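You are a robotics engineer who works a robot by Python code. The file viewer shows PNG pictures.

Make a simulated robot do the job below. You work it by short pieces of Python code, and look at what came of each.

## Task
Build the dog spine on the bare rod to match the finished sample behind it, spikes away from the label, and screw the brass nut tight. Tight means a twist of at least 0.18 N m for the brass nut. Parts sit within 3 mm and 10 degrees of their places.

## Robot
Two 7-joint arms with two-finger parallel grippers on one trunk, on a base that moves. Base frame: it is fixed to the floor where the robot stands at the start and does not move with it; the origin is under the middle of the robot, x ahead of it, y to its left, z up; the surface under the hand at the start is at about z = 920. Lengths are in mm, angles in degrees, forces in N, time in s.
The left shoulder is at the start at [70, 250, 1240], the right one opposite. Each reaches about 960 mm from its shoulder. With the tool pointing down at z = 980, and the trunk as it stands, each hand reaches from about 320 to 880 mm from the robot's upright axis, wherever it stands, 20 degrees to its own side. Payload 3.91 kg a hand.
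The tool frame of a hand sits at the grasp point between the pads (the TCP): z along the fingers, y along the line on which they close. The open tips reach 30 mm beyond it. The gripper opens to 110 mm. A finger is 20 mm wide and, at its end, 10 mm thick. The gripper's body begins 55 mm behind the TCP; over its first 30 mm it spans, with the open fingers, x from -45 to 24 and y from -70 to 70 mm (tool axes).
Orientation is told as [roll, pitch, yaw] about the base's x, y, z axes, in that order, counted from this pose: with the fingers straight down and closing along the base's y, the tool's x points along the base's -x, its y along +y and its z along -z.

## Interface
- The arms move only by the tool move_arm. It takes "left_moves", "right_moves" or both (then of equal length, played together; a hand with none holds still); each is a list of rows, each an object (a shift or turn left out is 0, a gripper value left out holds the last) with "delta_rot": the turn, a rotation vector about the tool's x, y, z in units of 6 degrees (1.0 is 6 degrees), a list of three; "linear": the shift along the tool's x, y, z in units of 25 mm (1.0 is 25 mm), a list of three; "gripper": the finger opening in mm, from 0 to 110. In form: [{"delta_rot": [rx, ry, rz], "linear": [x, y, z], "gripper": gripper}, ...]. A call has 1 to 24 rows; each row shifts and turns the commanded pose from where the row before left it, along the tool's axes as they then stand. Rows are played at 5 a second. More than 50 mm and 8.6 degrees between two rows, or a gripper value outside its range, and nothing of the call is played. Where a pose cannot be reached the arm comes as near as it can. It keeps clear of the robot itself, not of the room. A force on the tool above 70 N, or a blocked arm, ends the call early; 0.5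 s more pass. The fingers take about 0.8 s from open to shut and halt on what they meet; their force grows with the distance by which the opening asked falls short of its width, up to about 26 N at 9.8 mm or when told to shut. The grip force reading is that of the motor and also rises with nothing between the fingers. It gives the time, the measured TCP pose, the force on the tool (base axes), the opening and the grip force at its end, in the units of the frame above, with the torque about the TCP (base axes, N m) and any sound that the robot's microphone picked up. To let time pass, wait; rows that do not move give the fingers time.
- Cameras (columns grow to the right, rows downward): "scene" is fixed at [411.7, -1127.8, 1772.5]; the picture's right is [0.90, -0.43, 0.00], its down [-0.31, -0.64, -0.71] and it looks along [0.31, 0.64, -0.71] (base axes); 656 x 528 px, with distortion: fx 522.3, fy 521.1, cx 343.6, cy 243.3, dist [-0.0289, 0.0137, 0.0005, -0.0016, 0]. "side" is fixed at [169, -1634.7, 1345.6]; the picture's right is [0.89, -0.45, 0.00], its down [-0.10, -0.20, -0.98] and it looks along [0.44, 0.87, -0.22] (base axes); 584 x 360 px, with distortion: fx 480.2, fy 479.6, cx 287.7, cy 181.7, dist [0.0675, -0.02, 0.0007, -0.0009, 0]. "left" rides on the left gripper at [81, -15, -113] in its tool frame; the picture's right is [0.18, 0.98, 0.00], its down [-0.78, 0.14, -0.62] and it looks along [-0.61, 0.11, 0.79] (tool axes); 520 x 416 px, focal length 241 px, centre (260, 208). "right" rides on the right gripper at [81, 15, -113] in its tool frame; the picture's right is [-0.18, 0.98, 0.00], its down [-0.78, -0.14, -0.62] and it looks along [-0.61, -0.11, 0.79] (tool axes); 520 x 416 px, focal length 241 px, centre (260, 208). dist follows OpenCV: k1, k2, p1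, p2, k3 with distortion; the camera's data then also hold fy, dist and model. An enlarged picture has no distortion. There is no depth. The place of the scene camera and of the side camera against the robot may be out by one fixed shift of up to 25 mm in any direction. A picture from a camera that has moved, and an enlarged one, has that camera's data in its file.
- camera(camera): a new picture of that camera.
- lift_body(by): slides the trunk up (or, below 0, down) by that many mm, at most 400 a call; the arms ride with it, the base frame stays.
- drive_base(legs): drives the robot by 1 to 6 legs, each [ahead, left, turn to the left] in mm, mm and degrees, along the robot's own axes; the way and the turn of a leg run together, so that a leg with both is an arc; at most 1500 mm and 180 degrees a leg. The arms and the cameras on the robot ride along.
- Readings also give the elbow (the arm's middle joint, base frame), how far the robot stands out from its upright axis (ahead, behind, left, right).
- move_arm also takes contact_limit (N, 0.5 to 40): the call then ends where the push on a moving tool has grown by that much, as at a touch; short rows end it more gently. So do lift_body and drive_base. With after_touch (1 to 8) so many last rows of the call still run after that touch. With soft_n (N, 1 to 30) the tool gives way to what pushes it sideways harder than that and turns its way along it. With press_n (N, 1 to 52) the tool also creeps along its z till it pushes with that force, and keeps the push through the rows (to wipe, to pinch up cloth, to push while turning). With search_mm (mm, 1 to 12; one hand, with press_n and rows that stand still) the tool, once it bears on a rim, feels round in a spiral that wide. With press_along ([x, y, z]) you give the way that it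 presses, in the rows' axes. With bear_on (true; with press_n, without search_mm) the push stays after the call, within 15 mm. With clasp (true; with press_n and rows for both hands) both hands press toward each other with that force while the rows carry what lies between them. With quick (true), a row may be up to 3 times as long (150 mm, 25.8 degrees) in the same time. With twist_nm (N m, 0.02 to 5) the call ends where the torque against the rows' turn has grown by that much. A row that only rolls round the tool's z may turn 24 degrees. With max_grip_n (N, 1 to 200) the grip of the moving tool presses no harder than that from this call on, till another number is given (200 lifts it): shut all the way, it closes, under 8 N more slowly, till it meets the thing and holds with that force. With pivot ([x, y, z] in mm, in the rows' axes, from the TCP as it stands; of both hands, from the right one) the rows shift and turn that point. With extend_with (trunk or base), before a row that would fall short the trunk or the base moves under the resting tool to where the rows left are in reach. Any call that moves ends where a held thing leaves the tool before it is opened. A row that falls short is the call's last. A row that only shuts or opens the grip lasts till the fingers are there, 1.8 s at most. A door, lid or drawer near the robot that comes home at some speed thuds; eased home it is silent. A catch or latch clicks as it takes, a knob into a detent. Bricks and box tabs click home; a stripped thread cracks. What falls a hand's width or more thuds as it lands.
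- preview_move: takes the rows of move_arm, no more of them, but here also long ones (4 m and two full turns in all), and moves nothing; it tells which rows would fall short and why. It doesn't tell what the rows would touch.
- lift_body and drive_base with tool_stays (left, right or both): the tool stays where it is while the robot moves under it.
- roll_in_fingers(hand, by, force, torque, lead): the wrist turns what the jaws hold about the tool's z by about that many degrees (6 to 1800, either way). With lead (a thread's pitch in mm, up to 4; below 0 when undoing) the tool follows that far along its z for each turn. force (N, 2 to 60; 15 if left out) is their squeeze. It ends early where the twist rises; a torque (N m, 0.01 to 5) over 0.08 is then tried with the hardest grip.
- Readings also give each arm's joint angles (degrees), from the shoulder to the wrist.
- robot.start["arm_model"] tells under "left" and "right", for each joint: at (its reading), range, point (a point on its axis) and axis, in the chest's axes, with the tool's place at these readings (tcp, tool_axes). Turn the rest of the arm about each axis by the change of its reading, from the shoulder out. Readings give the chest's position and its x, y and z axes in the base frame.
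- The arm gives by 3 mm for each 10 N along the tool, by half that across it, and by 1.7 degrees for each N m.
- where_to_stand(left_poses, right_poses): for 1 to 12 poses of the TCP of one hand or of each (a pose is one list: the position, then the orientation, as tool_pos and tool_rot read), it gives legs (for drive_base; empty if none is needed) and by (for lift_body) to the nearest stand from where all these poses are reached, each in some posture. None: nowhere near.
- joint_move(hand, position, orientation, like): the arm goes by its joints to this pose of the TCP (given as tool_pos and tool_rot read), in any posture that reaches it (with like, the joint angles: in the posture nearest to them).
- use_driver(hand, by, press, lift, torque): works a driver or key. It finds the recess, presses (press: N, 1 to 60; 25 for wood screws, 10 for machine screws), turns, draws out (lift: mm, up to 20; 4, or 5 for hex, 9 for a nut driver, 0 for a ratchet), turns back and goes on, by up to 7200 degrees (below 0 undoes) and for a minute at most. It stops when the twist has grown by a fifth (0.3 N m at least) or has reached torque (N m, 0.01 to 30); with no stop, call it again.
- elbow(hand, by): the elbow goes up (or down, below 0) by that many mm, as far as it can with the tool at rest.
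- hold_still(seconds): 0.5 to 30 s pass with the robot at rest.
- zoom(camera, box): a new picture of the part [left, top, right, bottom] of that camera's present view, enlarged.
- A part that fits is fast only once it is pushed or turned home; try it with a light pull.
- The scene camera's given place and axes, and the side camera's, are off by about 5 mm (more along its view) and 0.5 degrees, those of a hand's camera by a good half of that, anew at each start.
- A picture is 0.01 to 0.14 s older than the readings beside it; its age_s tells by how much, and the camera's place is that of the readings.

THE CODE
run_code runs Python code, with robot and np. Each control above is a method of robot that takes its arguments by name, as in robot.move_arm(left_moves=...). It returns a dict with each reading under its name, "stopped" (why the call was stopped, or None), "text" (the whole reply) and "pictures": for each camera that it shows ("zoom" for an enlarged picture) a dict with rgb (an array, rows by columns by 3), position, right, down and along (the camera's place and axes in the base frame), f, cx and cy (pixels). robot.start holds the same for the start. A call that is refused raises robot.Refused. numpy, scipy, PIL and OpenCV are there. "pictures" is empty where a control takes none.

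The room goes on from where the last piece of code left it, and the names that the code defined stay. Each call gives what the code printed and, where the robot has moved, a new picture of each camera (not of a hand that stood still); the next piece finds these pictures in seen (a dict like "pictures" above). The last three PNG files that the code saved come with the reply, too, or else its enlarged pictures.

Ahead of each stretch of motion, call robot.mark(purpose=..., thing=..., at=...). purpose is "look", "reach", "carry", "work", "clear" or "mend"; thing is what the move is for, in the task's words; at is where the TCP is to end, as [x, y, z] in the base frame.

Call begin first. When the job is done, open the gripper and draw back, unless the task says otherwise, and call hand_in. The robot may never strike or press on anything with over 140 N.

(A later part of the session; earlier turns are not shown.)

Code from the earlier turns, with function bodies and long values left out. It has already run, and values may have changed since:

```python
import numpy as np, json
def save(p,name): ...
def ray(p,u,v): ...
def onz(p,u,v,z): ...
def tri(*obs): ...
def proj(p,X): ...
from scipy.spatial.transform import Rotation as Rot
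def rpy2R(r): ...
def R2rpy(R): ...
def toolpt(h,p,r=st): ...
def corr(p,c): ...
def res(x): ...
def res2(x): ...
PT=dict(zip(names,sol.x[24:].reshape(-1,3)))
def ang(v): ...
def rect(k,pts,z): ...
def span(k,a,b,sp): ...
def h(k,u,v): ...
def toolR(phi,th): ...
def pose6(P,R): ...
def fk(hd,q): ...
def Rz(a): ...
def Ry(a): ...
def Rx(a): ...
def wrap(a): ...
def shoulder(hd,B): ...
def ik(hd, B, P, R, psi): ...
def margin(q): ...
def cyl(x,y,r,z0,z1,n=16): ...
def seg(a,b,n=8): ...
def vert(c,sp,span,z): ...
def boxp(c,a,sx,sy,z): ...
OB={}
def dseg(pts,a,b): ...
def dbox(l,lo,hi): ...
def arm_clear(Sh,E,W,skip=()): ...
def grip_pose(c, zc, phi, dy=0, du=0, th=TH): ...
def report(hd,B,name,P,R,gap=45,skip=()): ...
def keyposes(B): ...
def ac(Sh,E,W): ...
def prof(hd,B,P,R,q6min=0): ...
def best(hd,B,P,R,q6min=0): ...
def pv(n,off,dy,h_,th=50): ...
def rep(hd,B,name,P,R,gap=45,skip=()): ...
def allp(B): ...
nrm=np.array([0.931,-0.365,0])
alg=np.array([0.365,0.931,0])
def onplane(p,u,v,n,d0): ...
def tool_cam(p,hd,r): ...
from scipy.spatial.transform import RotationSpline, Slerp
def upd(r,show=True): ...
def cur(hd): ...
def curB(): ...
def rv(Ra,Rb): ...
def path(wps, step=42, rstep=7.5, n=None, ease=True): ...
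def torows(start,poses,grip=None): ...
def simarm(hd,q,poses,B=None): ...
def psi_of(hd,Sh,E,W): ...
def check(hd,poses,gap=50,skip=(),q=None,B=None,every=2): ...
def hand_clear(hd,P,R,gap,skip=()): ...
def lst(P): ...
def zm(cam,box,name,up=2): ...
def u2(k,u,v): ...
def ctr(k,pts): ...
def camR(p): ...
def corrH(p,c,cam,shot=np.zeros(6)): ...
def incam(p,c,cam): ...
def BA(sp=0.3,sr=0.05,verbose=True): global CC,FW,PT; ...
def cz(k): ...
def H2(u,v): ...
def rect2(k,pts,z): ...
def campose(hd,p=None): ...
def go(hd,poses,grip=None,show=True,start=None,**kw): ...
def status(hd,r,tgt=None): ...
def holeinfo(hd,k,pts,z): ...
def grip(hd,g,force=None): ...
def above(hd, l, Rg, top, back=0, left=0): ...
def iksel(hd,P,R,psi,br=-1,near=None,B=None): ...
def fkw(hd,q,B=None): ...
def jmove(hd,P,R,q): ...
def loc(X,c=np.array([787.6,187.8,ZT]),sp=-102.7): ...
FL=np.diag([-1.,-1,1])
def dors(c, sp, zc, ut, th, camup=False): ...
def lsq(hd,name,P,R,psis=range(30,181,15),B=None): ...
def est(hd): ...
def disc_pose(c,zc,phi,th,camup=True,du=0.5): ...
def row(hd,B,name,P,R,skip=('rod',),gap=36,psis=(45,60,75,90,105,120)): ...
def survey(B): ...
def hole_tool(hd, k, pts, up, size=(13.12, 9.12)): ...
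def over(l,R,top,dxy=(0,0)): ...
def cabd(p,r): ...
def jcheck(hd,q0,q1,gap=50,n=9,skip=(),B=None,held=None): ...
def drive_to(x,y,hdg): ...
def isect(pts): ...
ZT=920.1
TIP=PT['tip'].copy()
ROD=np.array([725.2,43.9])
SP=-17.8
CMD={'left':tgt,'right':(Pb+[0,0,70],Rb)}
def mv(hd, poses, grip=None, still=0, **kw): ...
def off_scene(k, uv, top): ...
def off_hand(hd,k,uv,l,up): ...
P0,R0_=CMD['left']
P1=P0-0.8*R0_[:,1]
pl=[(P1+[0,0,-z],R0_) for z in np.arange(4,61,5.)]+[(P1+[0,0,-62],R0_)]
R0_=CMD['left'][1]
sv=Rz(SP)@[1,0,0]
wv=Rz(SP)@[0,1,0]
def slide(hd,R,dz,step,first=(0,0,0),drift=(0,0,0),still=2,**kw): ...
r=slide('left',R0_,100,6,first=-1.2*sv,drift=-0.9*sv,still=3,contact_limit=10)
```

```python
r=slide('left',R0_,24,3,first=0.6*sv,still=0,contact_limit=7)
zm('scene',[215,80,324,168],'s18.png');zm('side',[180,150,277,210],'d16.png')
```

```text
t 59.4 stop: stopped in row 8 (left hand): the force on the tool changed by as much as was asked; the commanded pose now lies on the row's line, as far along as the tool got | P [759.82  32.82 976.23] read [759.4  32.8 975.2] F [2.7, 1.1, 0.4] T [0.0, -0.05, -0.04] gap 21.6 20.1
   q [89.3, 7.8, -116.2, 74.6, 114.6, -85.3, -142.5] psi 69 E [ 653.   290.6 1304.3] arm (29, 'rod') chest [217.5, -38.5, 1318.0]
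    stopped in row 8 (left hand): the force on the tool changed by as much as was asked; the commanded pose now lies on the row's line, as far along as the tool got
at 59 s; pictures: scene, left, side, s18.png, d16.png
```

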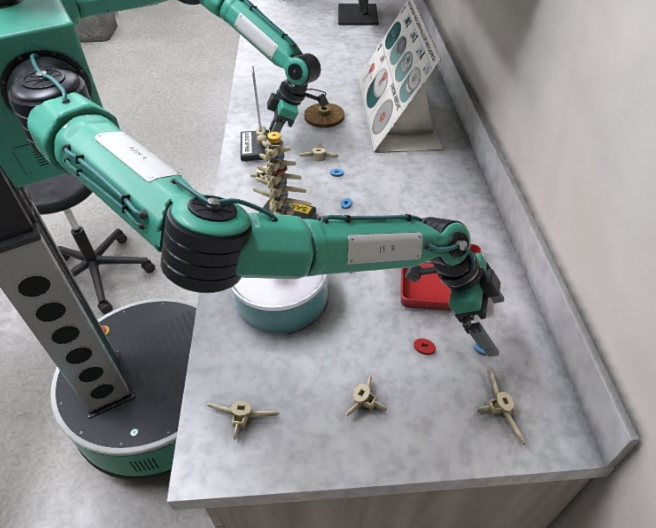

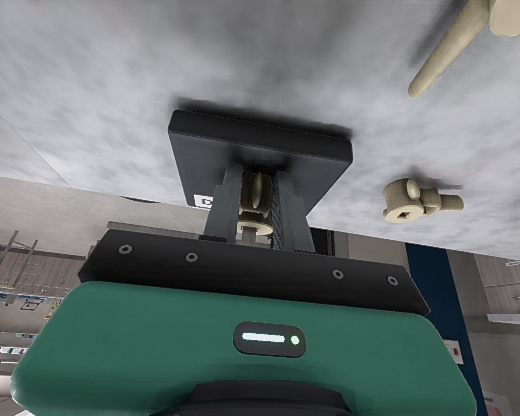

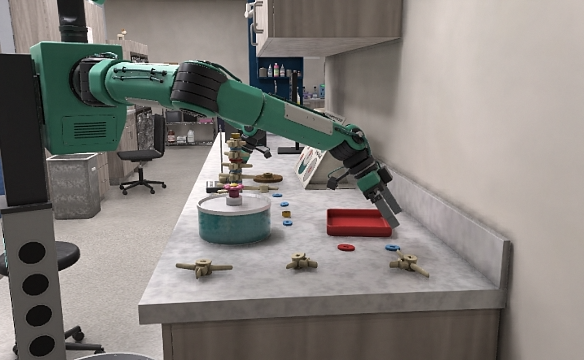

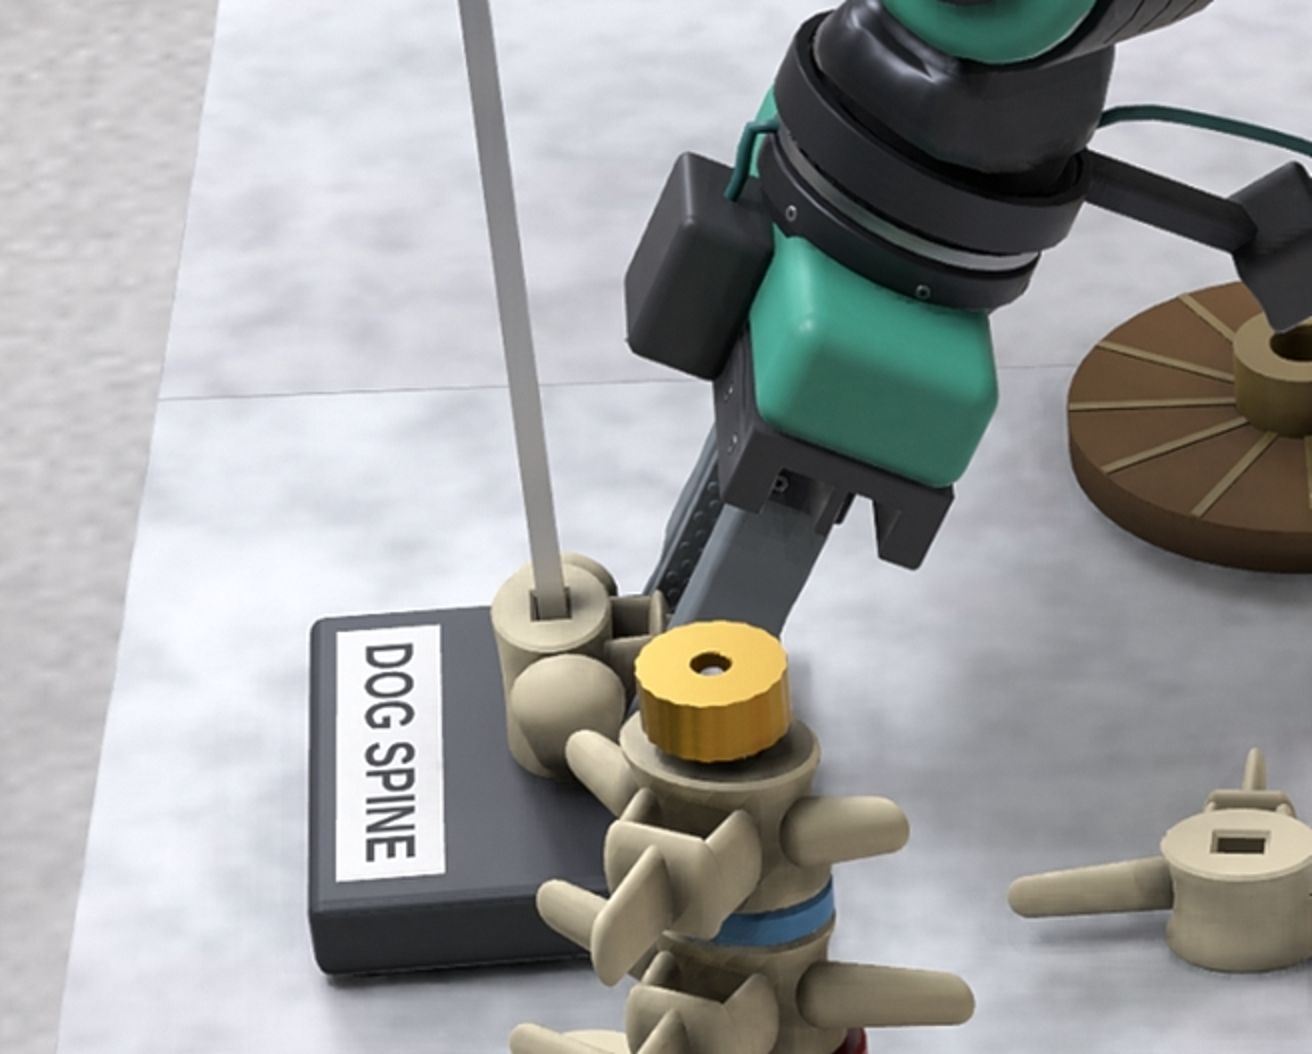

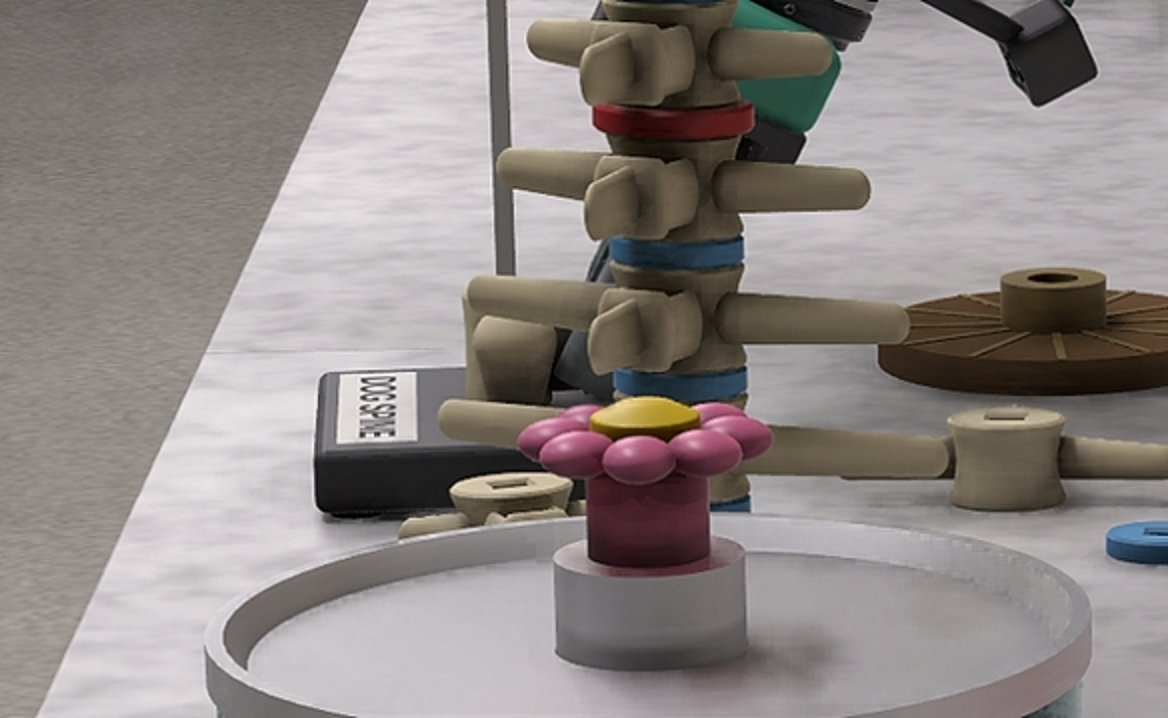

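```python
P0=est('left')[0];Pk=P0+235*alg-25*nrm+[0,0,120];Rk=Rz(-25)@R0_
pl=path([(P0,R0_),(P0-48*R0_[:,2],R0_),(P0-70*R0_[:,2]+70*alg+[0,0,20],Rz(-5)@R0_),(Pk,Rk)],step=38)
OB['stack']=np.r_[cyl(*ROD,17,942,978,8),seg([*(ROD-29*wv[:2]),972],[*(ROD+29*wv[:2]),972]),seg([*ROD,974],[*(ROD+36*sv[:2]),972])]
check('left',pl,38,every=1)
robot.mark(purpose='clear',thing='sacrum',at=lst(Pk))
r=grip('left',38)
CMD['left']=(P0,R0_)
r=mv('left',pl)
```

```text
0 [767.  28. 993.] hand (13, 'stack') arm (37, 'rod') cab 211 psi 69 [  90    7 -115   72  116  -87 -143] err 0.0
1 [ 784.   27. 1024.] hand (32, 'stack') arm (60, 'rod') cab 187 psi 69 [  92    6 -114   69  117  -90 -145] err 0.0
2 [ 803.   51. 1043.] hand (48, 'rod') arm (85, 'rod') cab 174 psi 68 [  93    7 -114   68  117  -93 -150] err 0.0
3 [ 814.   81. 1055.] hand (57, 'rod') arm (106, 'rod') cab 162 psi 67 [  95   10 -114   67  116  -95 -155] err 0.0
4 [ 818.  115. 1067.] hand (76, 'rod') arm (124, 'rod') cab 151 psi 67 [  96   13 -115   70  115  -96 -159] err 0.0
5 [ 820.  149. 1078.] hand (92, 'rod') arm (141, 'rod') cab 142 psi 66 [  98   16 -116   72  113  -97 -165] err 0.0
6 [ 821.  183. 1086.] hand (117, 'rod') arm (158, 'rod') cab 136 psi 66 [  99   19 -116   74  110  -98 -170] err 0.0
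7 [ 822.  218. 1092.] hand (145, 'rod') arm (172, 'rod') cab 134 psi 91 [  84   26  -90   76   89 -114 -173] err 1.0
8 [ 822.  248. 1095.] hand (165, 'rod') arm (178, 'rod') cab 134 psi 91 [  84   27  -90   76   89 -114 -174] err 19.6
9 [ 822.  261. 1096.] hand (173, 'rod') arm (184, 'rod') cab 135 psi 91 [  85   28  -90   76   88 -114 -175] err 21.5
t 60.0 stop: None | P [758.14  33.09 976.08] read [758.8  34.6 975.1] F [-0.6, -0.2, -0.2] T [0.03, -0.02, 0.01] gap 37.7 0.0
   q [89.3, 7.9, -116.2, 74.7, 114.6, -85.3, -142.4] psi 69 E [ 656.   291.8 1303.4] arm (29, 'rod') chest [217.1, -38.5, 1318.0]
t 62.4 stop: None | P [ 820.99  214.16 1092.5 ] read [ 822.3  215.2 1092.7] F [0.2, -0.3, 0.5] T [0.03, -0.03, -0.01] gap 37.7 0.1
   err cam [ -1.08 -46.55  -3.12] [ 0.13 -0.11  5.52] err read [  0.23 -45.52  -2.91] [ 0.14 -0.18  5.65]
   q [87.2, 26.5, -93.7, 76.5, 92.3, -111.3, -171.7] psi 88 E [ 609.   410.9 1294.9] arm (170, 'rod') chest [217.4, -38.4, 1317.1]
    left hand out of reach, approached as far as the arm can: row 8 (row 8: joint 7 at its end (1 is at the shoulder); short by 3.0 mm and 1.0 degrees)
at 62 s; pictures: scene, left, side
```

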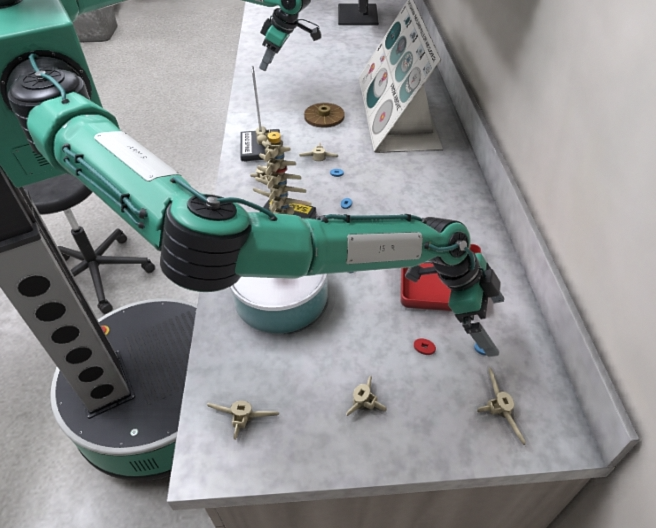

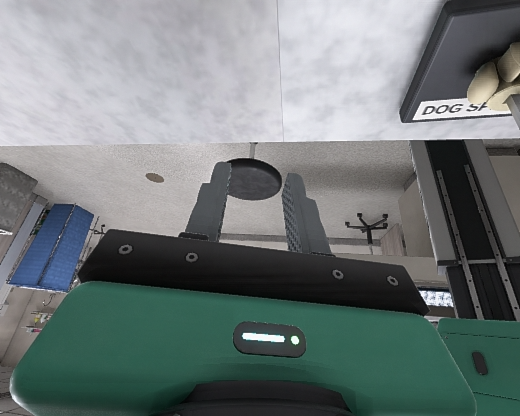

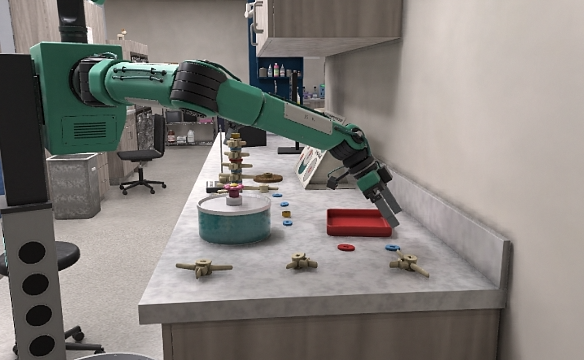

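```python
CMD['left']=est('left')
cb=np.array([882.0,-755.0])
Pb,Rb=disc_pose(cb,ZT+0.6,-45.5,35,False,du=-1.2)
pl=path([CMD['right'],(Pb+[0,0,8],Rb)],step=16,n=5)
print([hand_clear('right',*p,g) for p,g in zip(pl,(90,70,50,42,42))],hand_clear('right',Pb,Rb,42))
robot.mark(purpose='reach',thing='first blue disc',at=lst(Pb))
r=mv('right',pl,grip=[80,55,42,42,42])
BOXD=[195,110,325,214]
zm('right',BOXD,'r22.png');zm('side',[345,205,442,265],'d17.png')
```

```text
[(43, 'tray'), (35, 'v145'), (23, 'v145'), (13, 'v145'), (10, 'v145')] (10, 'v145')
t 63.8 stop: None | P [ 875.27 -747.71  959.32] read [ 875.5 -747.8  959.7] F [0.1, 0.9, -0.7] T [-0.04, -0.04, -0.01] gap 41.9 0.1
   err cam [0.43 0.   0.31] [0.45 0.04 0.2 ] err read [ 0.66 -0.09  0.69] [0.41 0.29 0.16]
   q [81.2, 73.2, -110.6, 68.8, 62.1, -41.6, 67.7] psi 67 E [ 465.8 -645.8 1286.6] arm (122, 'tray') chest [217.7, -38.1, 1317.1]
at 64 s; pictures: scene, right, side, r22.png, d17.png
```

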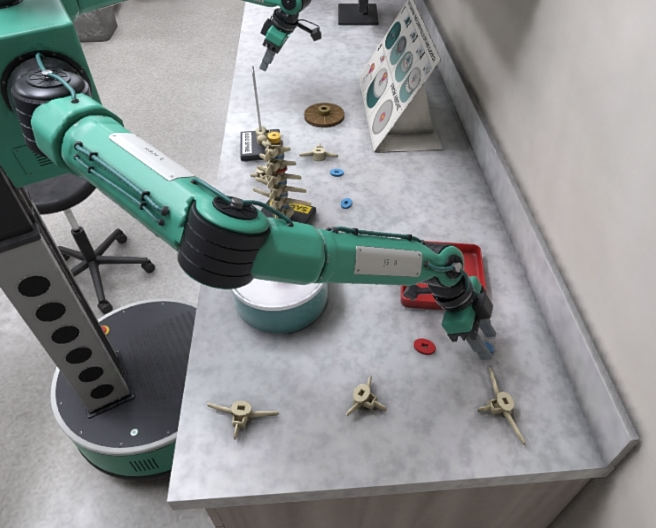

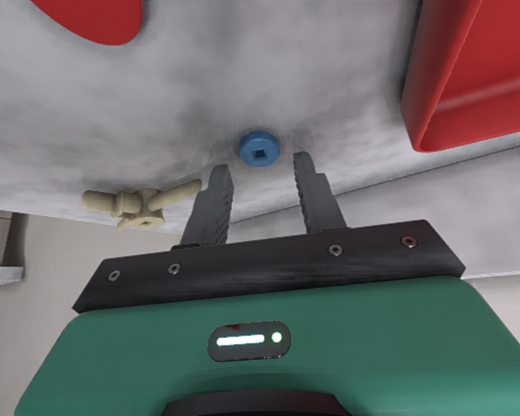

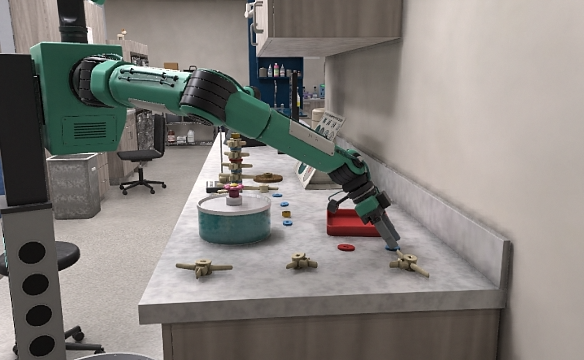

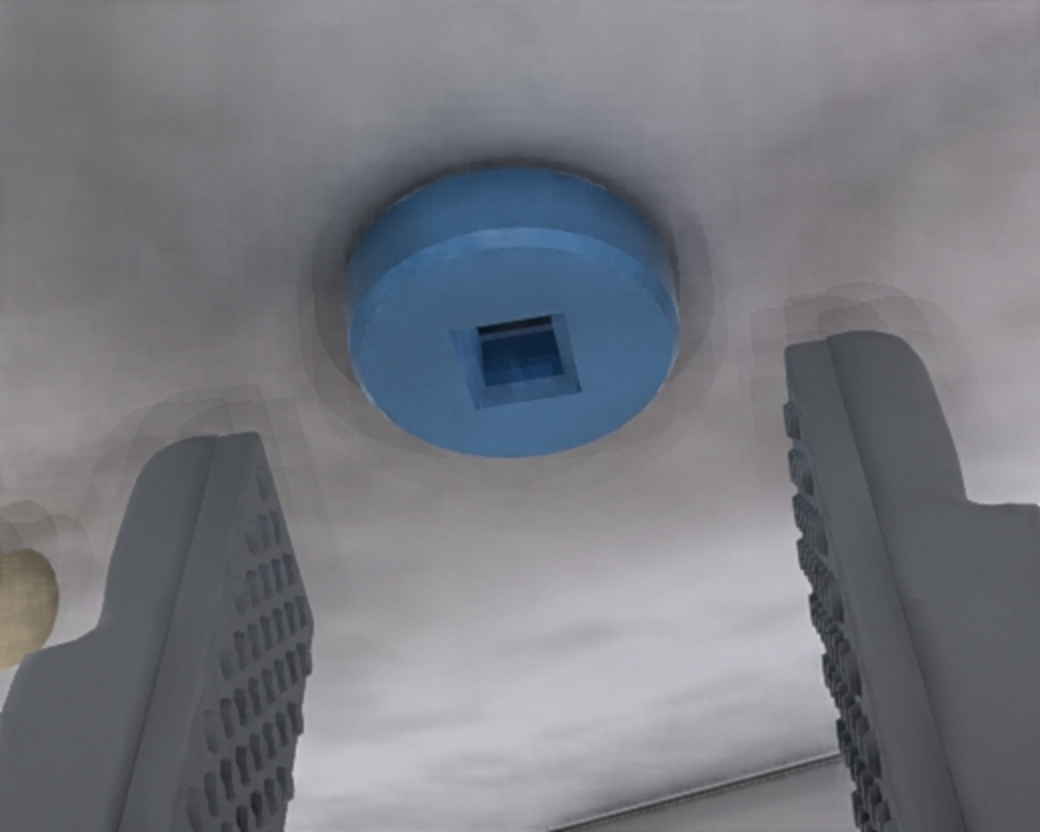

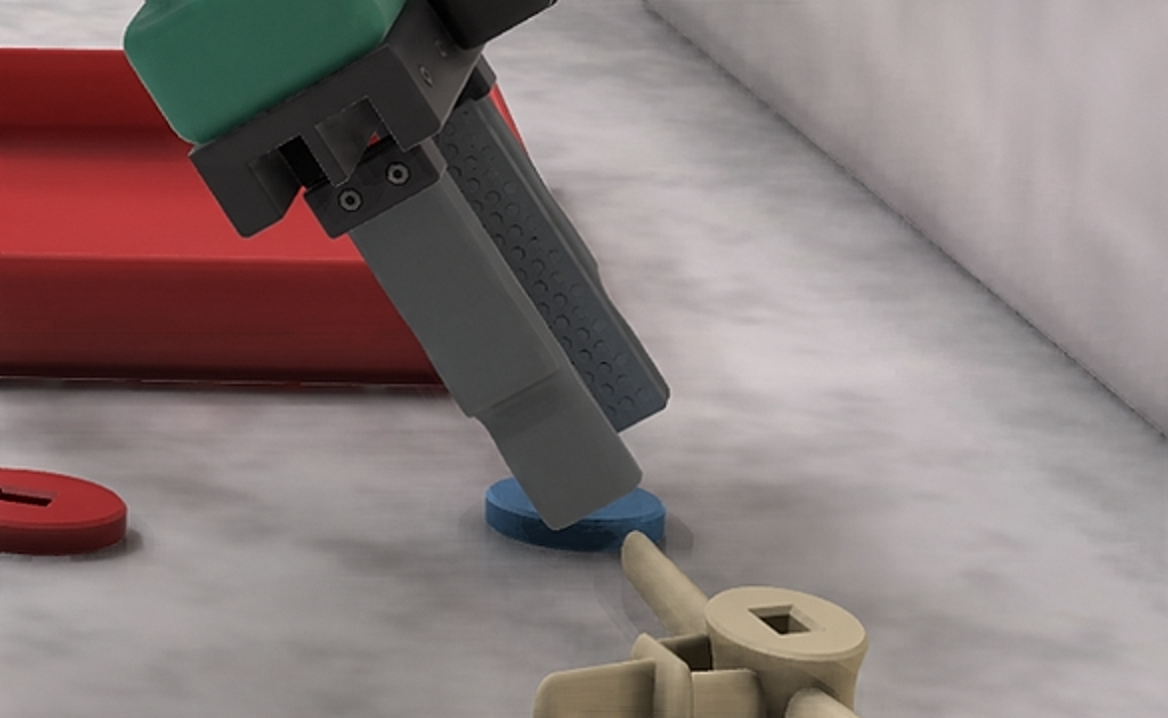

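```python
def disc_rel(hd,k,pts,zs):
    Pe,Re=est(hd);up=Re.T@[0,0,1];f=hole_tool(hd,k,pts,up);corner=np.array([10*np.sign(-up[0]),0,30.]);e2=np.cross(up,[0,1.,0]);e2*=np.sign(e2[2])
    for z in zs:
        c,a,b=f(z-Pe[2]);ya=a if abs(a[1])>abs(b[1]) else b;yb=b if ya is a else a
        print(z,'tool',c,'ahead of corner',((c-corner)@e2).round(2),'top above corner',((c-corner)@up).round(2),'size',np.linalg.norm(a).round(2),np.linalg.norm(b).round(2),'yaw',np.degrees(np.arctan((ya@e2)/ya[1])).round(1),np.degrees(np.arctan(-yb[1]/(yb@e2))).round(1))
    return f,Pe,Re
f_,Pe,Re=disc_rel('right','r22.png',[(450,331),(566,313),(581,391),(476,409)],(925.8,926.8,927.8))
for X in (Pe+Re@[10,-31,30],Pe+Re@[10,31,30],PT['b1']): print((proj(cz('d17.png'),X)*2+.5).round())
```

```text
925.8 tool [10.21  0.24 33.95] ahead of corner 2.07 top above corner -3.37 size 9.25 13.0 yaw 0.2 0.8
926.8 tool [11.08  0.39 32.14] ahead of corner 0.33 top above corner -2.37 size 9.13 12.84 yaw 0.2 0.8
927.8 tool [11.94  0.55 30.33] ahead of corner -1.41 top above corner -1.37 size 9.02 12.68 yaw 0.2 0.8
[551. 536.]
[588. 435.]
[575. 496.]
at 64 s; pictures: none, as the robot has not moved
```

```python
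P0,R1=CMD['right']
r=mv('right',[(P0+[0,0,-z],R1) for z in (3,5.5,7,8,9,10,11,12)],contact_limit=3)
zm('right',BOXD,'r23.png');zm('side',[345,205,442,265],'d18.png')
```

```text
t 65.9 stop: stopped in row 8 (right hand): the force on the tool changed by as much as was asked; the commanded pose now lies on the row's line, as far along as the tool got | P [ 874.65 -747.75  950.8 ] read [ 872.8 -746.4  951.6] F [-0.3, 0.7, 2.5] T [-0.03, 0.07, -0.01] gap 41.9 0.1
   err cam [-0.19 -0.03  3.79] [0.35 0.11 0.17] err read [-2.04  1.31  4.59] [0.36 0.35 0.1 ]
   q [80.0, 72.5, -110.6, 68.0, 61.9, -40.6, 68.4] psi 65 E [ 469.  -640.5 1286.6] arm (114, 'tray') chest [217.4, -37.0, 1317.5]
    stopped in row 8 (right hand): the force on the tool changed by as much as was asked; the commanded pose now lies on the row's line, as far along as the tool got
!!! commanded pose is no longer known
at 66 s; pictures: scene, right, side, r23.png, d18.png
```

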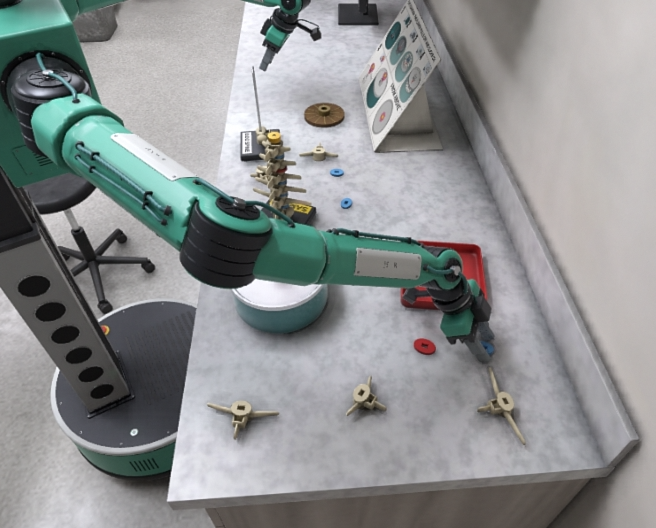

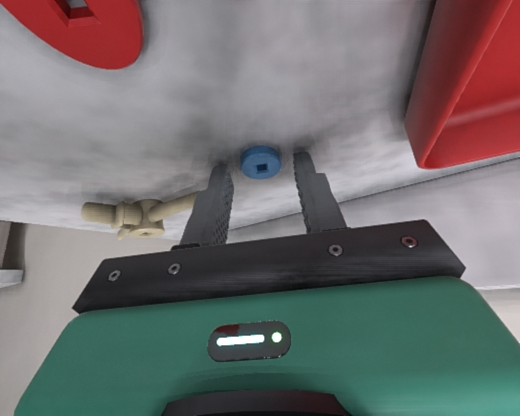

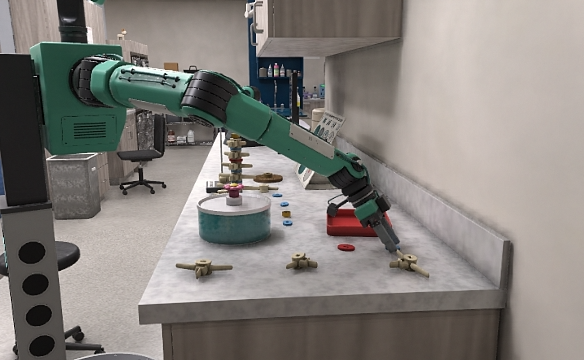

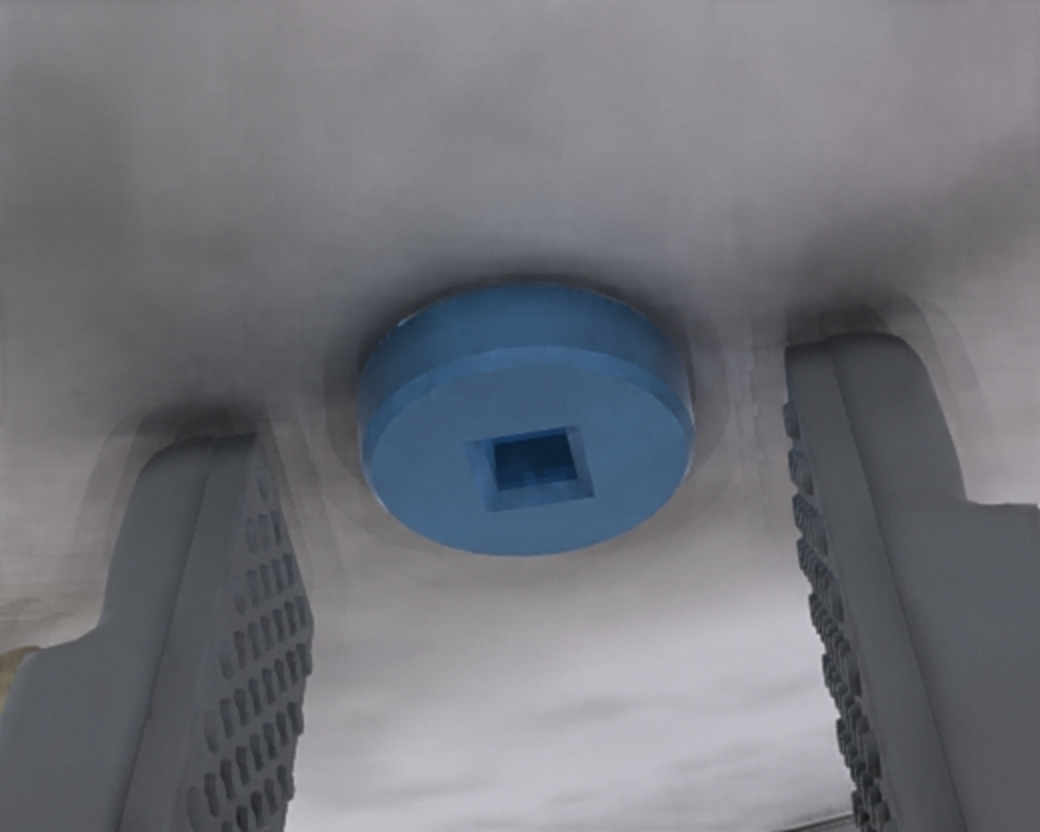

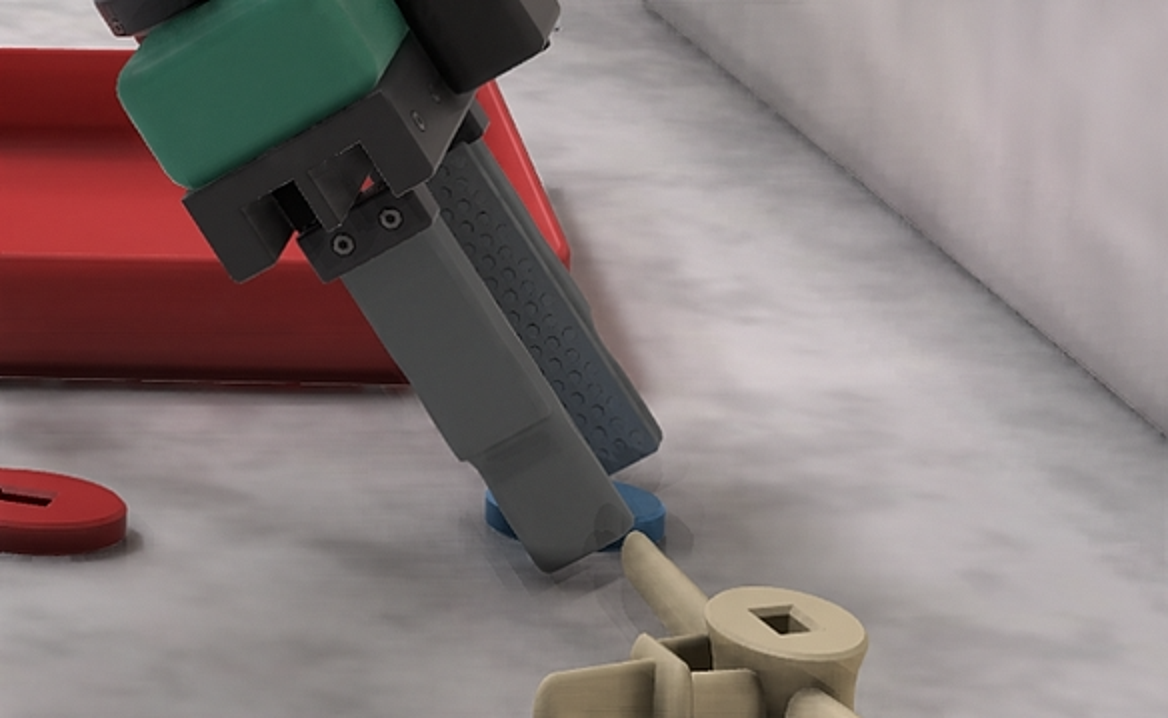

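```python
r=grip('right',0,10)
zm('right',BOXD,'r24.png')
CMD['right']=(P0+[0,0,-8.6],R1)
r=mv('right',[(P0+[0,0,-5],R1),(P0+[0,0,-2.6],R1)])
zm('right',BOXD,'r25.png');zm('side',[345,205,442,265],'d19.png')
```

```text
t 67.5 stop: None | P [ 875.41 -747.8   950.62] read [ 875.2 -747.1  951.4] F [-0.1, -1.4, 2.5] T [0.0, 0.01, -0.01] gap 26.0 8.2
   q [79.9, 72.4, -110.5, 67.9, 61.7, -40.7, 68.6] psi 66 E [ 469.  -640.5 1286.6] arm (114, 'tray') chest [217.4, -37.2, 1317.6]
t 68.2 stop: None | P [ 876.25 -749.34  957.94] read [ 874.2 -748.6  956.6] F [0.2, 0.1, -0.2] T [0.0, 0.0, 0.01] gap 26.0 8.5
   err cam [ 1.41 -1.63  1.53] [0.21 0.19 0.04] err read [-0.64 -0.89  0.19] [0.29 0.28 0.1 ]
   q [80.5, 72.9, -110.1, 68.5, 61.9, -41.5, 67.9] psi 67 E [ 466.  -642.  1287.9] arm (121, 'tray') chest [217.7, -37.3, 1317.6]
at 68 s; pictures: scene, right, side, r24.png, r25.png, d19.png
```

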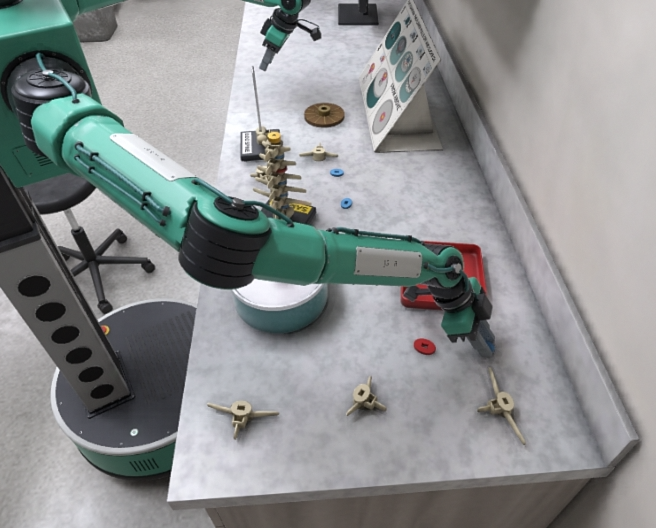

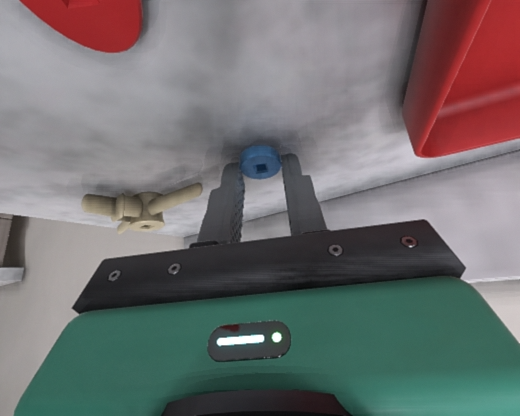

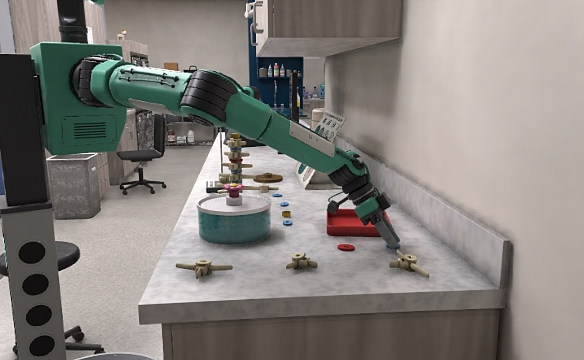

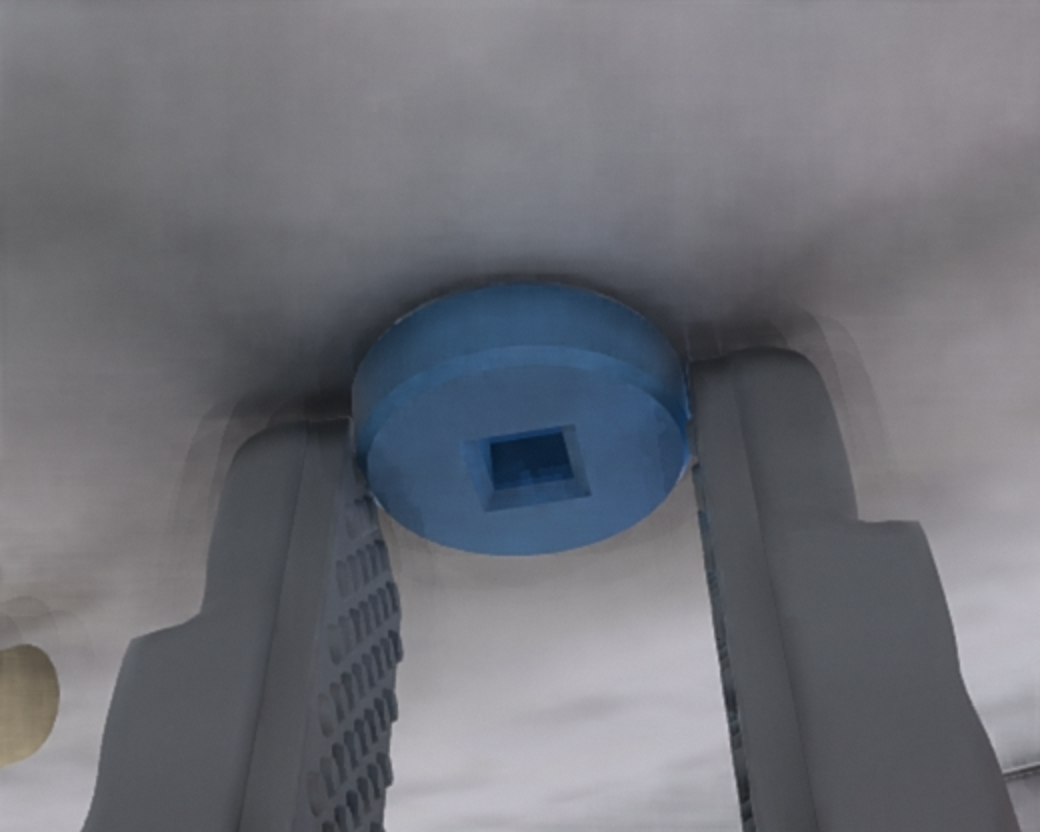

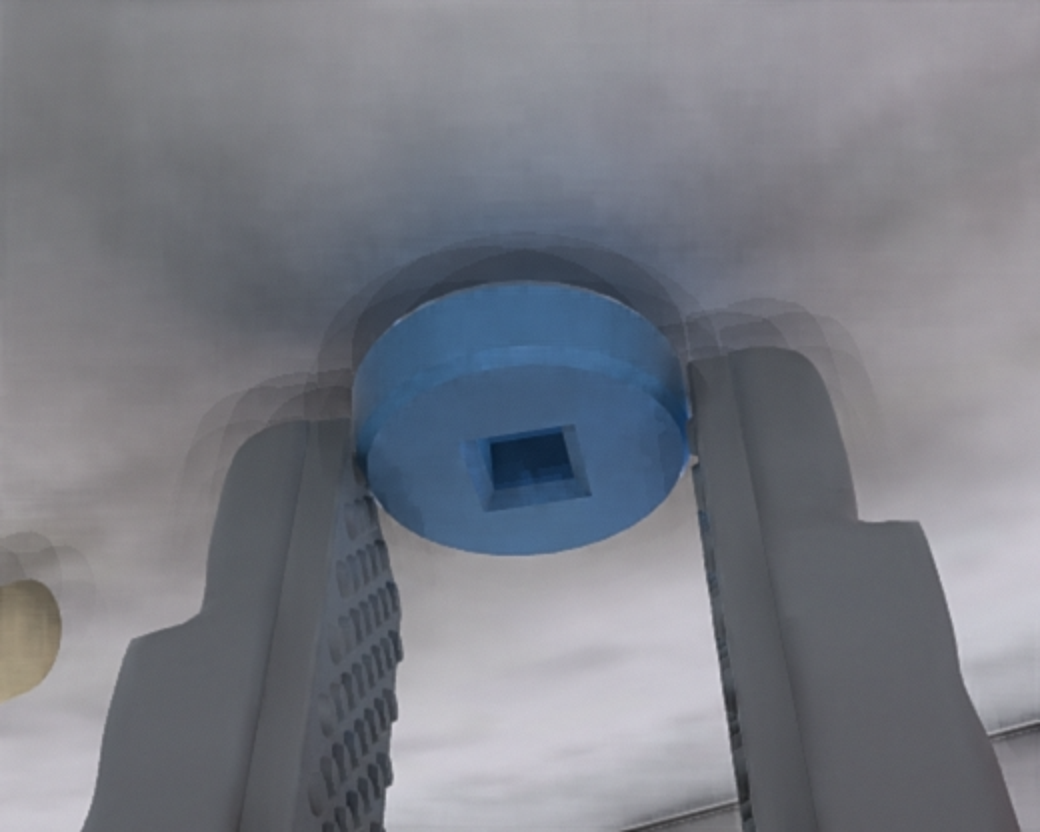

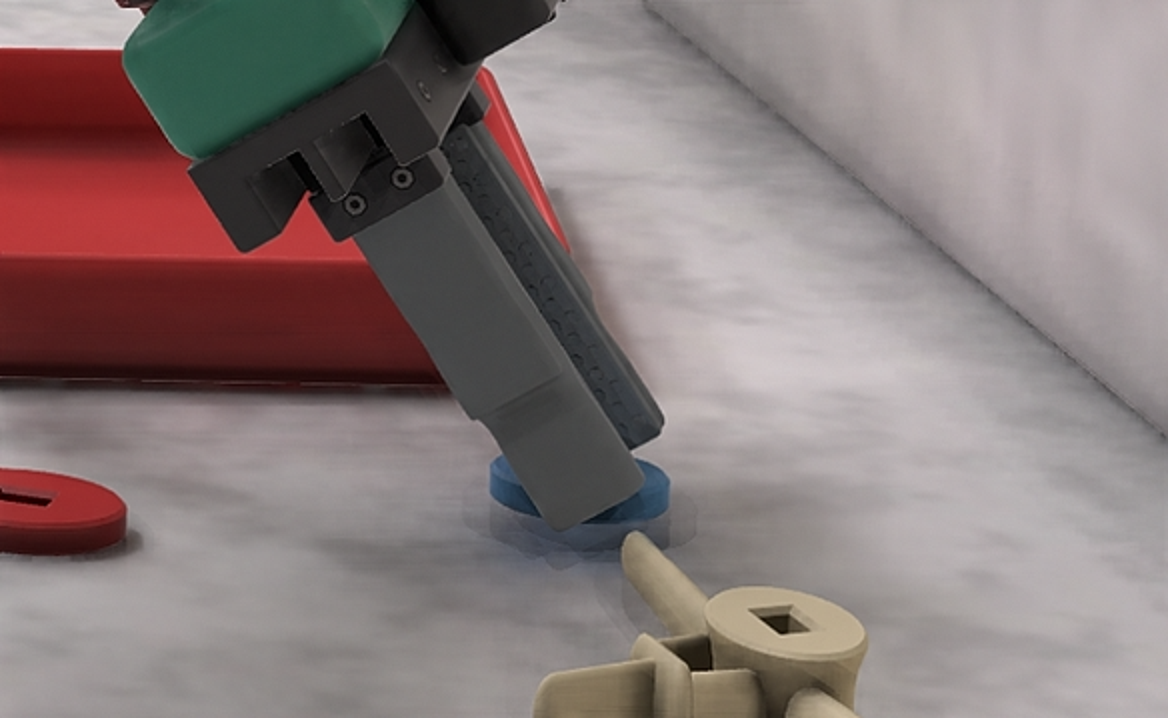

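```python
up_d=R1.T@[0,0,1];f_=hole_tool('right','r25.png',[(462,441),(574,424),(591,494),(487,511)],up_d)
cz0=np.array([10,0,30.])@up_d
for hgt in (5.5,6.0,6.5):
    c,a,b=f_(cz0+hgt);print(hgt,c,np.linalg.norm(a).round(2),np.linalg.norm(b).round(2),a/np.linalg.norm(a))
ld=f_(cz0+6.0)[0]
RrodD=toolR(SP+90,35)@FL
def sl(Ra,Rb,t): return Slerp([0,1],Rot.from_matrix([Ra,Rb]))(t).as_matrix()
P0=CMD['right'][0]
end=over(ld,RrodD,TIP[2]+6.6+12,-35*wv[:2])
wl=[(P0,R1),(P0+[-5,5,70],R1),(np.array([850,-520,1180.]),sl(R1,RrodD,0.35)),(np.array([780,-230,1255.]),sl(R1,RrodD,0.75)),end]
pl=path(wl,step=46,rstep=8);print(len(pl));qe=check('right',pl,26)
dn=[(over(ld,RrodD,z)[0],RrodD) for z in np.linspace(1175,985,8)];check('right',dn,26,q=qe,skip=('rod',))
```

```text
5.5 [ 3.72 -0.05 27.68] 8.99 13.2 [ 0.  1. -0.]
6.0 [ 4.26  0.04 26.69] 8.92 13.1 [ 0.  1. -0.]
6.5 [ 4.8   0.13 25.7 ] 8.86 13.01 [ 0.  1. -0.]
22
0 [ 873. -747.  981.] hand (29, 'v145') arm (142, 'tray') cab 436 psi 68 [  82   74 -110   70   62  -44   67] err 0.0
2 [ 866. -725. 1064.] hand (94, 'tray') arm (203, 'flower') cab 379 psi 78 [  91   80 -106   80   62  -54   61] err 0.0
4 [ 861. -656. 1118.] hand (137, 'tray') arm (214, 'flower') cab 317 psi 84 [  96   83 -103   92   63  -59   53] err 0.0
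6 [ 856. -577. 1157.] hand (170, 'flower') arm (223, 'flower') cab 261 psi 88 [  99   84 -101  101   67  -61   44] err 0.0
8 [ 848. -502. 1187.] hand (181, 'flower') arm (234, 'flower') cab 214 psi 90 [101  83 -99 108  73 -62  34] err 0.0
10 [ 832. -422. 1216.] hand (166, 'sample') arm (223, 'sample') cab 162 psi 92 [103  80 -97 113  80 -63  26] err 0.0
12 [ 811. -340. 1241.] hand (133, 'sample') arm (210, 'sample') cab 108 psi 92 [105  76 -95 118  85 -64  23] err 0.0
14 [ 787. -256. 1254.] hand (117, 'sample') arm (200, 'sample') cab 61 psi 91 [106  69 -94 122  89 -64  22] err 0.0
16 [ 764. -171. 1252.] hand (117, 'sample') arm (188, 'sample') cab 44 psi 89 [105  60 -93 124  90 -61  21] err 0.0
18 [ 739.  -88. 1236.] hand (109, 'sample') arm (173, 'sample') cab 73 psi 86 [103  49 -93 124  89 -58  22] err 0.0
20 [ 715.  -14. 1210.] hand (44, 'rod') arm (154, 'sample') cab 106 psi 85 [100  39 -94 122  86 -55  21] err 0.0
21 [ 711.   -1. 1205.] hand (35, 'rod') arm (150, 'sample') cab 102 psi 84 [100  37 -94 121  86 -54  21] err 0.0
0 [ 722.   33. 1199.] hand (154, 'sample') arm (148, 'sample') cab 87 psi 84 [ 99  32 -94 117  85 -54  22] err 0.0
2 [ 722.   33. 1145.] hand (129, 'sample') arm (105, 'sample') cab 114 psi 84 [ 94  31 -98 117  77 -50  24] err 0.0
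4 [ 722.   33. 1091.] hand (82, 'stack') arm (62, 'sample') cab 147 psi 84 [  89   31 -101  116   70  -47   25] err 0.0
6 [ 722.   33. 1036.] hand (28, 'stack') arm (19, 'sample') cab 184 psi 84 [  84   30 -104  114   64  -44   26] err 0.0
7 [ 722.   33. 1009.] hand (2, 'stack') arm (-2, 'sample') cab 204 psi 84 [  82   30 -105  112   60  -43   27] err 0.0
at 68 s; pictures: none, as the robot has not moved
```

```python
up1=(np.array([850,-660,1190.]),sl(R1,RrodD,0.1))
pl=path([(P0,R1),(P0+[-3,5,70],R1),up1],step=42);qa=check('right',pl,26,every=9)
end=over(ld,RrodD,TIP[2]+6.6+22,-30*wv[:2])
for psi in (50,55,60): print(psi,iksel('right',*end,psi))
qb=iksel('right',*end,55);jcheck('right',qa,qb,26,held=(ld,18))
dn=[(over(ld,RrodD,z)[0],RrodD) for z in np.linspace(1175,985,8)];check('right',dn,26,q=qb,skip=('rod',),every=3)
```

```text
0 [ 874. -747.  977.] hand (27, 'v145') arm (138, 'tray') cab 438 psi 68 [  82   74 -110   69   62  -43   67] err 0.0
7 [ 850. -660. 1190.] hand (209, 'tray') arm (254, 'flower') cab 292 psi 91 [102  85 -99  93  65 -70  52] err 0.0
50 [ 131.72   25.31 -128.81  120.31  107.85  -24.44   14.46]
55 [ 127.98   27.8  -124.38  120.31  103.23  -28.76   17.15]
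60 [ 123.93   30.02 -119.67  120.31   99.54  -33.15   18.87]
from [102.  85. -99.  93.  65. -70.  52.] to [ 128.   28. -124.  120.  103.  -29.   17.]
0.00 [ 850. -660. 1190.] hand (209, 'tray') arm (254, 'flower') cab 298 tilt 35 part [ 860. -667. 1166.] 198 tray
0.12 [ 896. -550. 1205.] hand (223, 'tray') arm (253, 'flower') cab 216 tilt 36 part [ 908. -553. 1181.] 212 tray
0.25 [ 917. -440. 1220.] hand (182, 'sample') arm (241, 'sample') cab 139 tilt 38 part [ 930. -439. 1197.] 230 tray
0.38 [ 917. -334. 1234.] hand (146, 'sample') arm (214, 'sample') cab 71 tilt 39 part [ 930. -330. 1211.] 231 sample
0.50 [ 897. -237. 1243.] hand (124, 'sample') arm (198, 'sample') cab 19 tilt 40 part [ 909. -230. 1220.] 216 sample
0.62 [ 862. -153. 1247.] hand (116, 'sample') arm (191, 'sample') cab 5 tilt 40 part [ 872. -144. 1224.] 214 sample
0.75 [ 817.  -84. 1243.] hand (120, 'sample') arm (192, 'sample') cab 35 tilt 39 part [ 825.  -73. 1220.] 146 rod
0.88 [ 765.  -31. 1233.] hand (69, 'rod') arm (196, 'sample') cab 77 tilt 37 part [ 771.  -19. 1209.] 73 rod
1.00 [ 712.    6. 1217.] hand (40, 'rod') arm (203, 'sample') cab 97 tilt 35 part [ 716.   18. 1192.] 23 rod
0 [ 722.   33. 1199.] hand (154, 'sample') arm (176, 'rod') cab 83 psi 53 [ 126   23 -125  117  101  -27   20] err 0.0
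3 [ 722.   33. 1118.] hand (110, 'stack') arm (112, 'rod') cab 86 psi 48 [ 120   18 -132  117   80  -19   37] err 0.0
6 [ 722.   33. 1036.] hand (28, 'stack') arm (72, 'rod') cab 93 psi 55 [ 107   20 -130  114   60  -22   48] err 0.0
7 [ 722.   33. 1009.] hand (2, 'stack') arm (59, 'sample') cab 97 psi 58 [ 102   20 -130  112   55  -23   49] err 0.0
at 68 s; pictures: none, as the robot has not moved
```

```python
end=over(ld,RrodD,TIP[2]+6.6+18,-32*wv[:2]);qb=iksel('right',*end,58)
for Pu,t in (([760,-620,1175.],0.15),([740,-520,1200.],0.3)):
    up1=(np.array(Pu),sl(R1,RrodD,t))
    pl=path([(P0,R1),(P0+[-8,8,70],R1),up1],step=42);qa=check('right',pl,26,every=3)
    jcheck('right',qa,qb,26,held=(ld,18))
```

```text
0 [ 874. -747.  977.] hand (27, 'v145') arm (139, 'tray') cab 438 psi 68 [  82   74 -110   70   62  -43   67] err 0.0
3 [ 847. -718. 1084.] hand (113, 'tray') arm (209, 'flower') cab 370 psi 80 [  93   84 -105   85   61  -57   60] err 0.0
6 [ 788. -651. 1156.] hand (157, 'flower') arm (225, 'flower') cab 321 psi 90 [  99   94 -100  105   62  -67   53] err 0.0
8 [ 760. -620. 1175.] hand (156, 'flower') arm (230, 'flower') cab 303 psi 93 [100  97 -98 112  63 -70  52] err 0.0
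from [100.  97. -98. 112.  63. -70.  52.] to [ 125.   29. -122.  121.  100.  -31.   19.]
0.00 [ 760. -620. 1175.] hand (156, 'flower') arm (230, 'flower') cab 309 tilt 35 part [ 770. -625. 1151.] 184 tray
0.12 [ 809. -526. 1185.] hand (165, 'flower') arm (229, 'flower') cab 240 tilt 36 part [ 821. -527. 1161.] 193 tray
0.25 [ 837. -429. 1198.] hand (147, 'sample') arm (202, 'sample') cab 172 tilt 37 part [ 850. -427. 1174.] 195 sample
0.38 [ 847. -335. 1211.] hand (108, 'sample') arm (178, 'sample') cab 109 tilt 38 part [ 859. -330. 1188.] 159 sample
0.50 [ 840. -247. 1222.] hand (88, 'sample') arm (166, 'sample') cab 57 tilt 39 part [ 851. -239. 1199.] 154 sample
0.62 [ 820. -167. 1228.] hand (86, 'sample') arm (166, 'sample') cab 36 tilt 39 part [ 829. -157. 1205.] 167 sample
0.75 [ 789.  -98. 1229.] hand (97, 'sample') arm (172, 'sample') cab 55 tilt 39 part [ 796.  -87. 1206.] 137 rod
0.88 [ 752.  -41. 1224.] hand (67, 'rod') arm (183, 'sample') cab 87 tilt 37 part [ 757.  -29. 1200.] 70 rod
1.00 [ 712.    4. 1213.] hand (38, 'rod') arm (196, 'sample') cab 95 tilt 35 part [ 716.   16. 1188.] 22 rod
0 [ 873. -747.  979.] hand (28, 'v145') arm (140, 'tray') cab 438 psi 68 [  82   74 -110   70   62  -43   67] err 0.0
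3 [ 847. -711. 1089.] hand (116, 'tray') arm (210, 'flower') cab 365 psi 81 [  93   84 -105   86   61  -57   59] err 0.0
6 [ 799. -628. 1162.] hand (160, 'flower') arm (227, 'flower') cab 307 psi 90 [ 99  93 -99 105  65 -65  47] err 0.0
9 [ 747. -532. 1198.] hand (168, 'flower') arm (237, 'flower') cab 256 psi 95 [102  97 -96 122  68 -70  44] err 0.0
10 [ 740. -520. 1200.] hand (171, 'flower') arm (237, 'flower') cab 250 psi 95 [103  97 -95 124  69 -71  45] err 0.0
from [103.  97. -95. 124.  69. -71.  45.] to [ 125.   29. -122.  121.  100.  -31.   19.]
0.00 [ 740. -520. 1200.] hand (171, 'flower') arm (237, 'flower') cab 256 tilt 35 part [ 752. -522. 1176.] 169 flower
0.12 [ 774. -442. 1207.] hand (146, 'sample') arm (211, 'sample') cab 200 tilt 36 part [ 787. -440. 1183.] 169 sample
0.25 [ 795. -363. 1216.] hand (113, 'sample') arm (185, 'sample') cab 146 tilt 37 part [ 806. -358. 1192.] 126 sample
0.38 [ 801. -286. 1223.] hand (99, 'sample') arm (170, 'sample') cab 97 tilt 38 part [ 812. -279. 1200.] 113 sample
0.50 [ 797. -213. 1229.] hand (87, 'sample') arm (164, 'sample') cab 61 tilt 39 part [ 807. -204. 1206.] 126 sample
0.62 [ 783. -147. 1232.] hand (89, 'sample') arm (167, 'sample') cab 52 tilt 39 part [ 791. -137. 1208.] 152 sample
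0.75 [ 763.  -89. 1230.] hand (99, 'sample') arm (173, 'sample') cab 70 tilt 38 part [ 769.  -77. 1206.] 118 rod
0.88 [ 738.  -38. 1224.] hand (64, 'rod') arm (184, 'sample') cab 95 tilt 37 part [ 743.  -26. 1200.] 64 rod
1.00 [ 712.    4. 1213.] hand (38, 'rod') arm (196, 'sample') cab 95 tilt 35 part [ 716.   16. 1188.] 22 rod
at 68 s; pictures: none, as the robot has not moved
```

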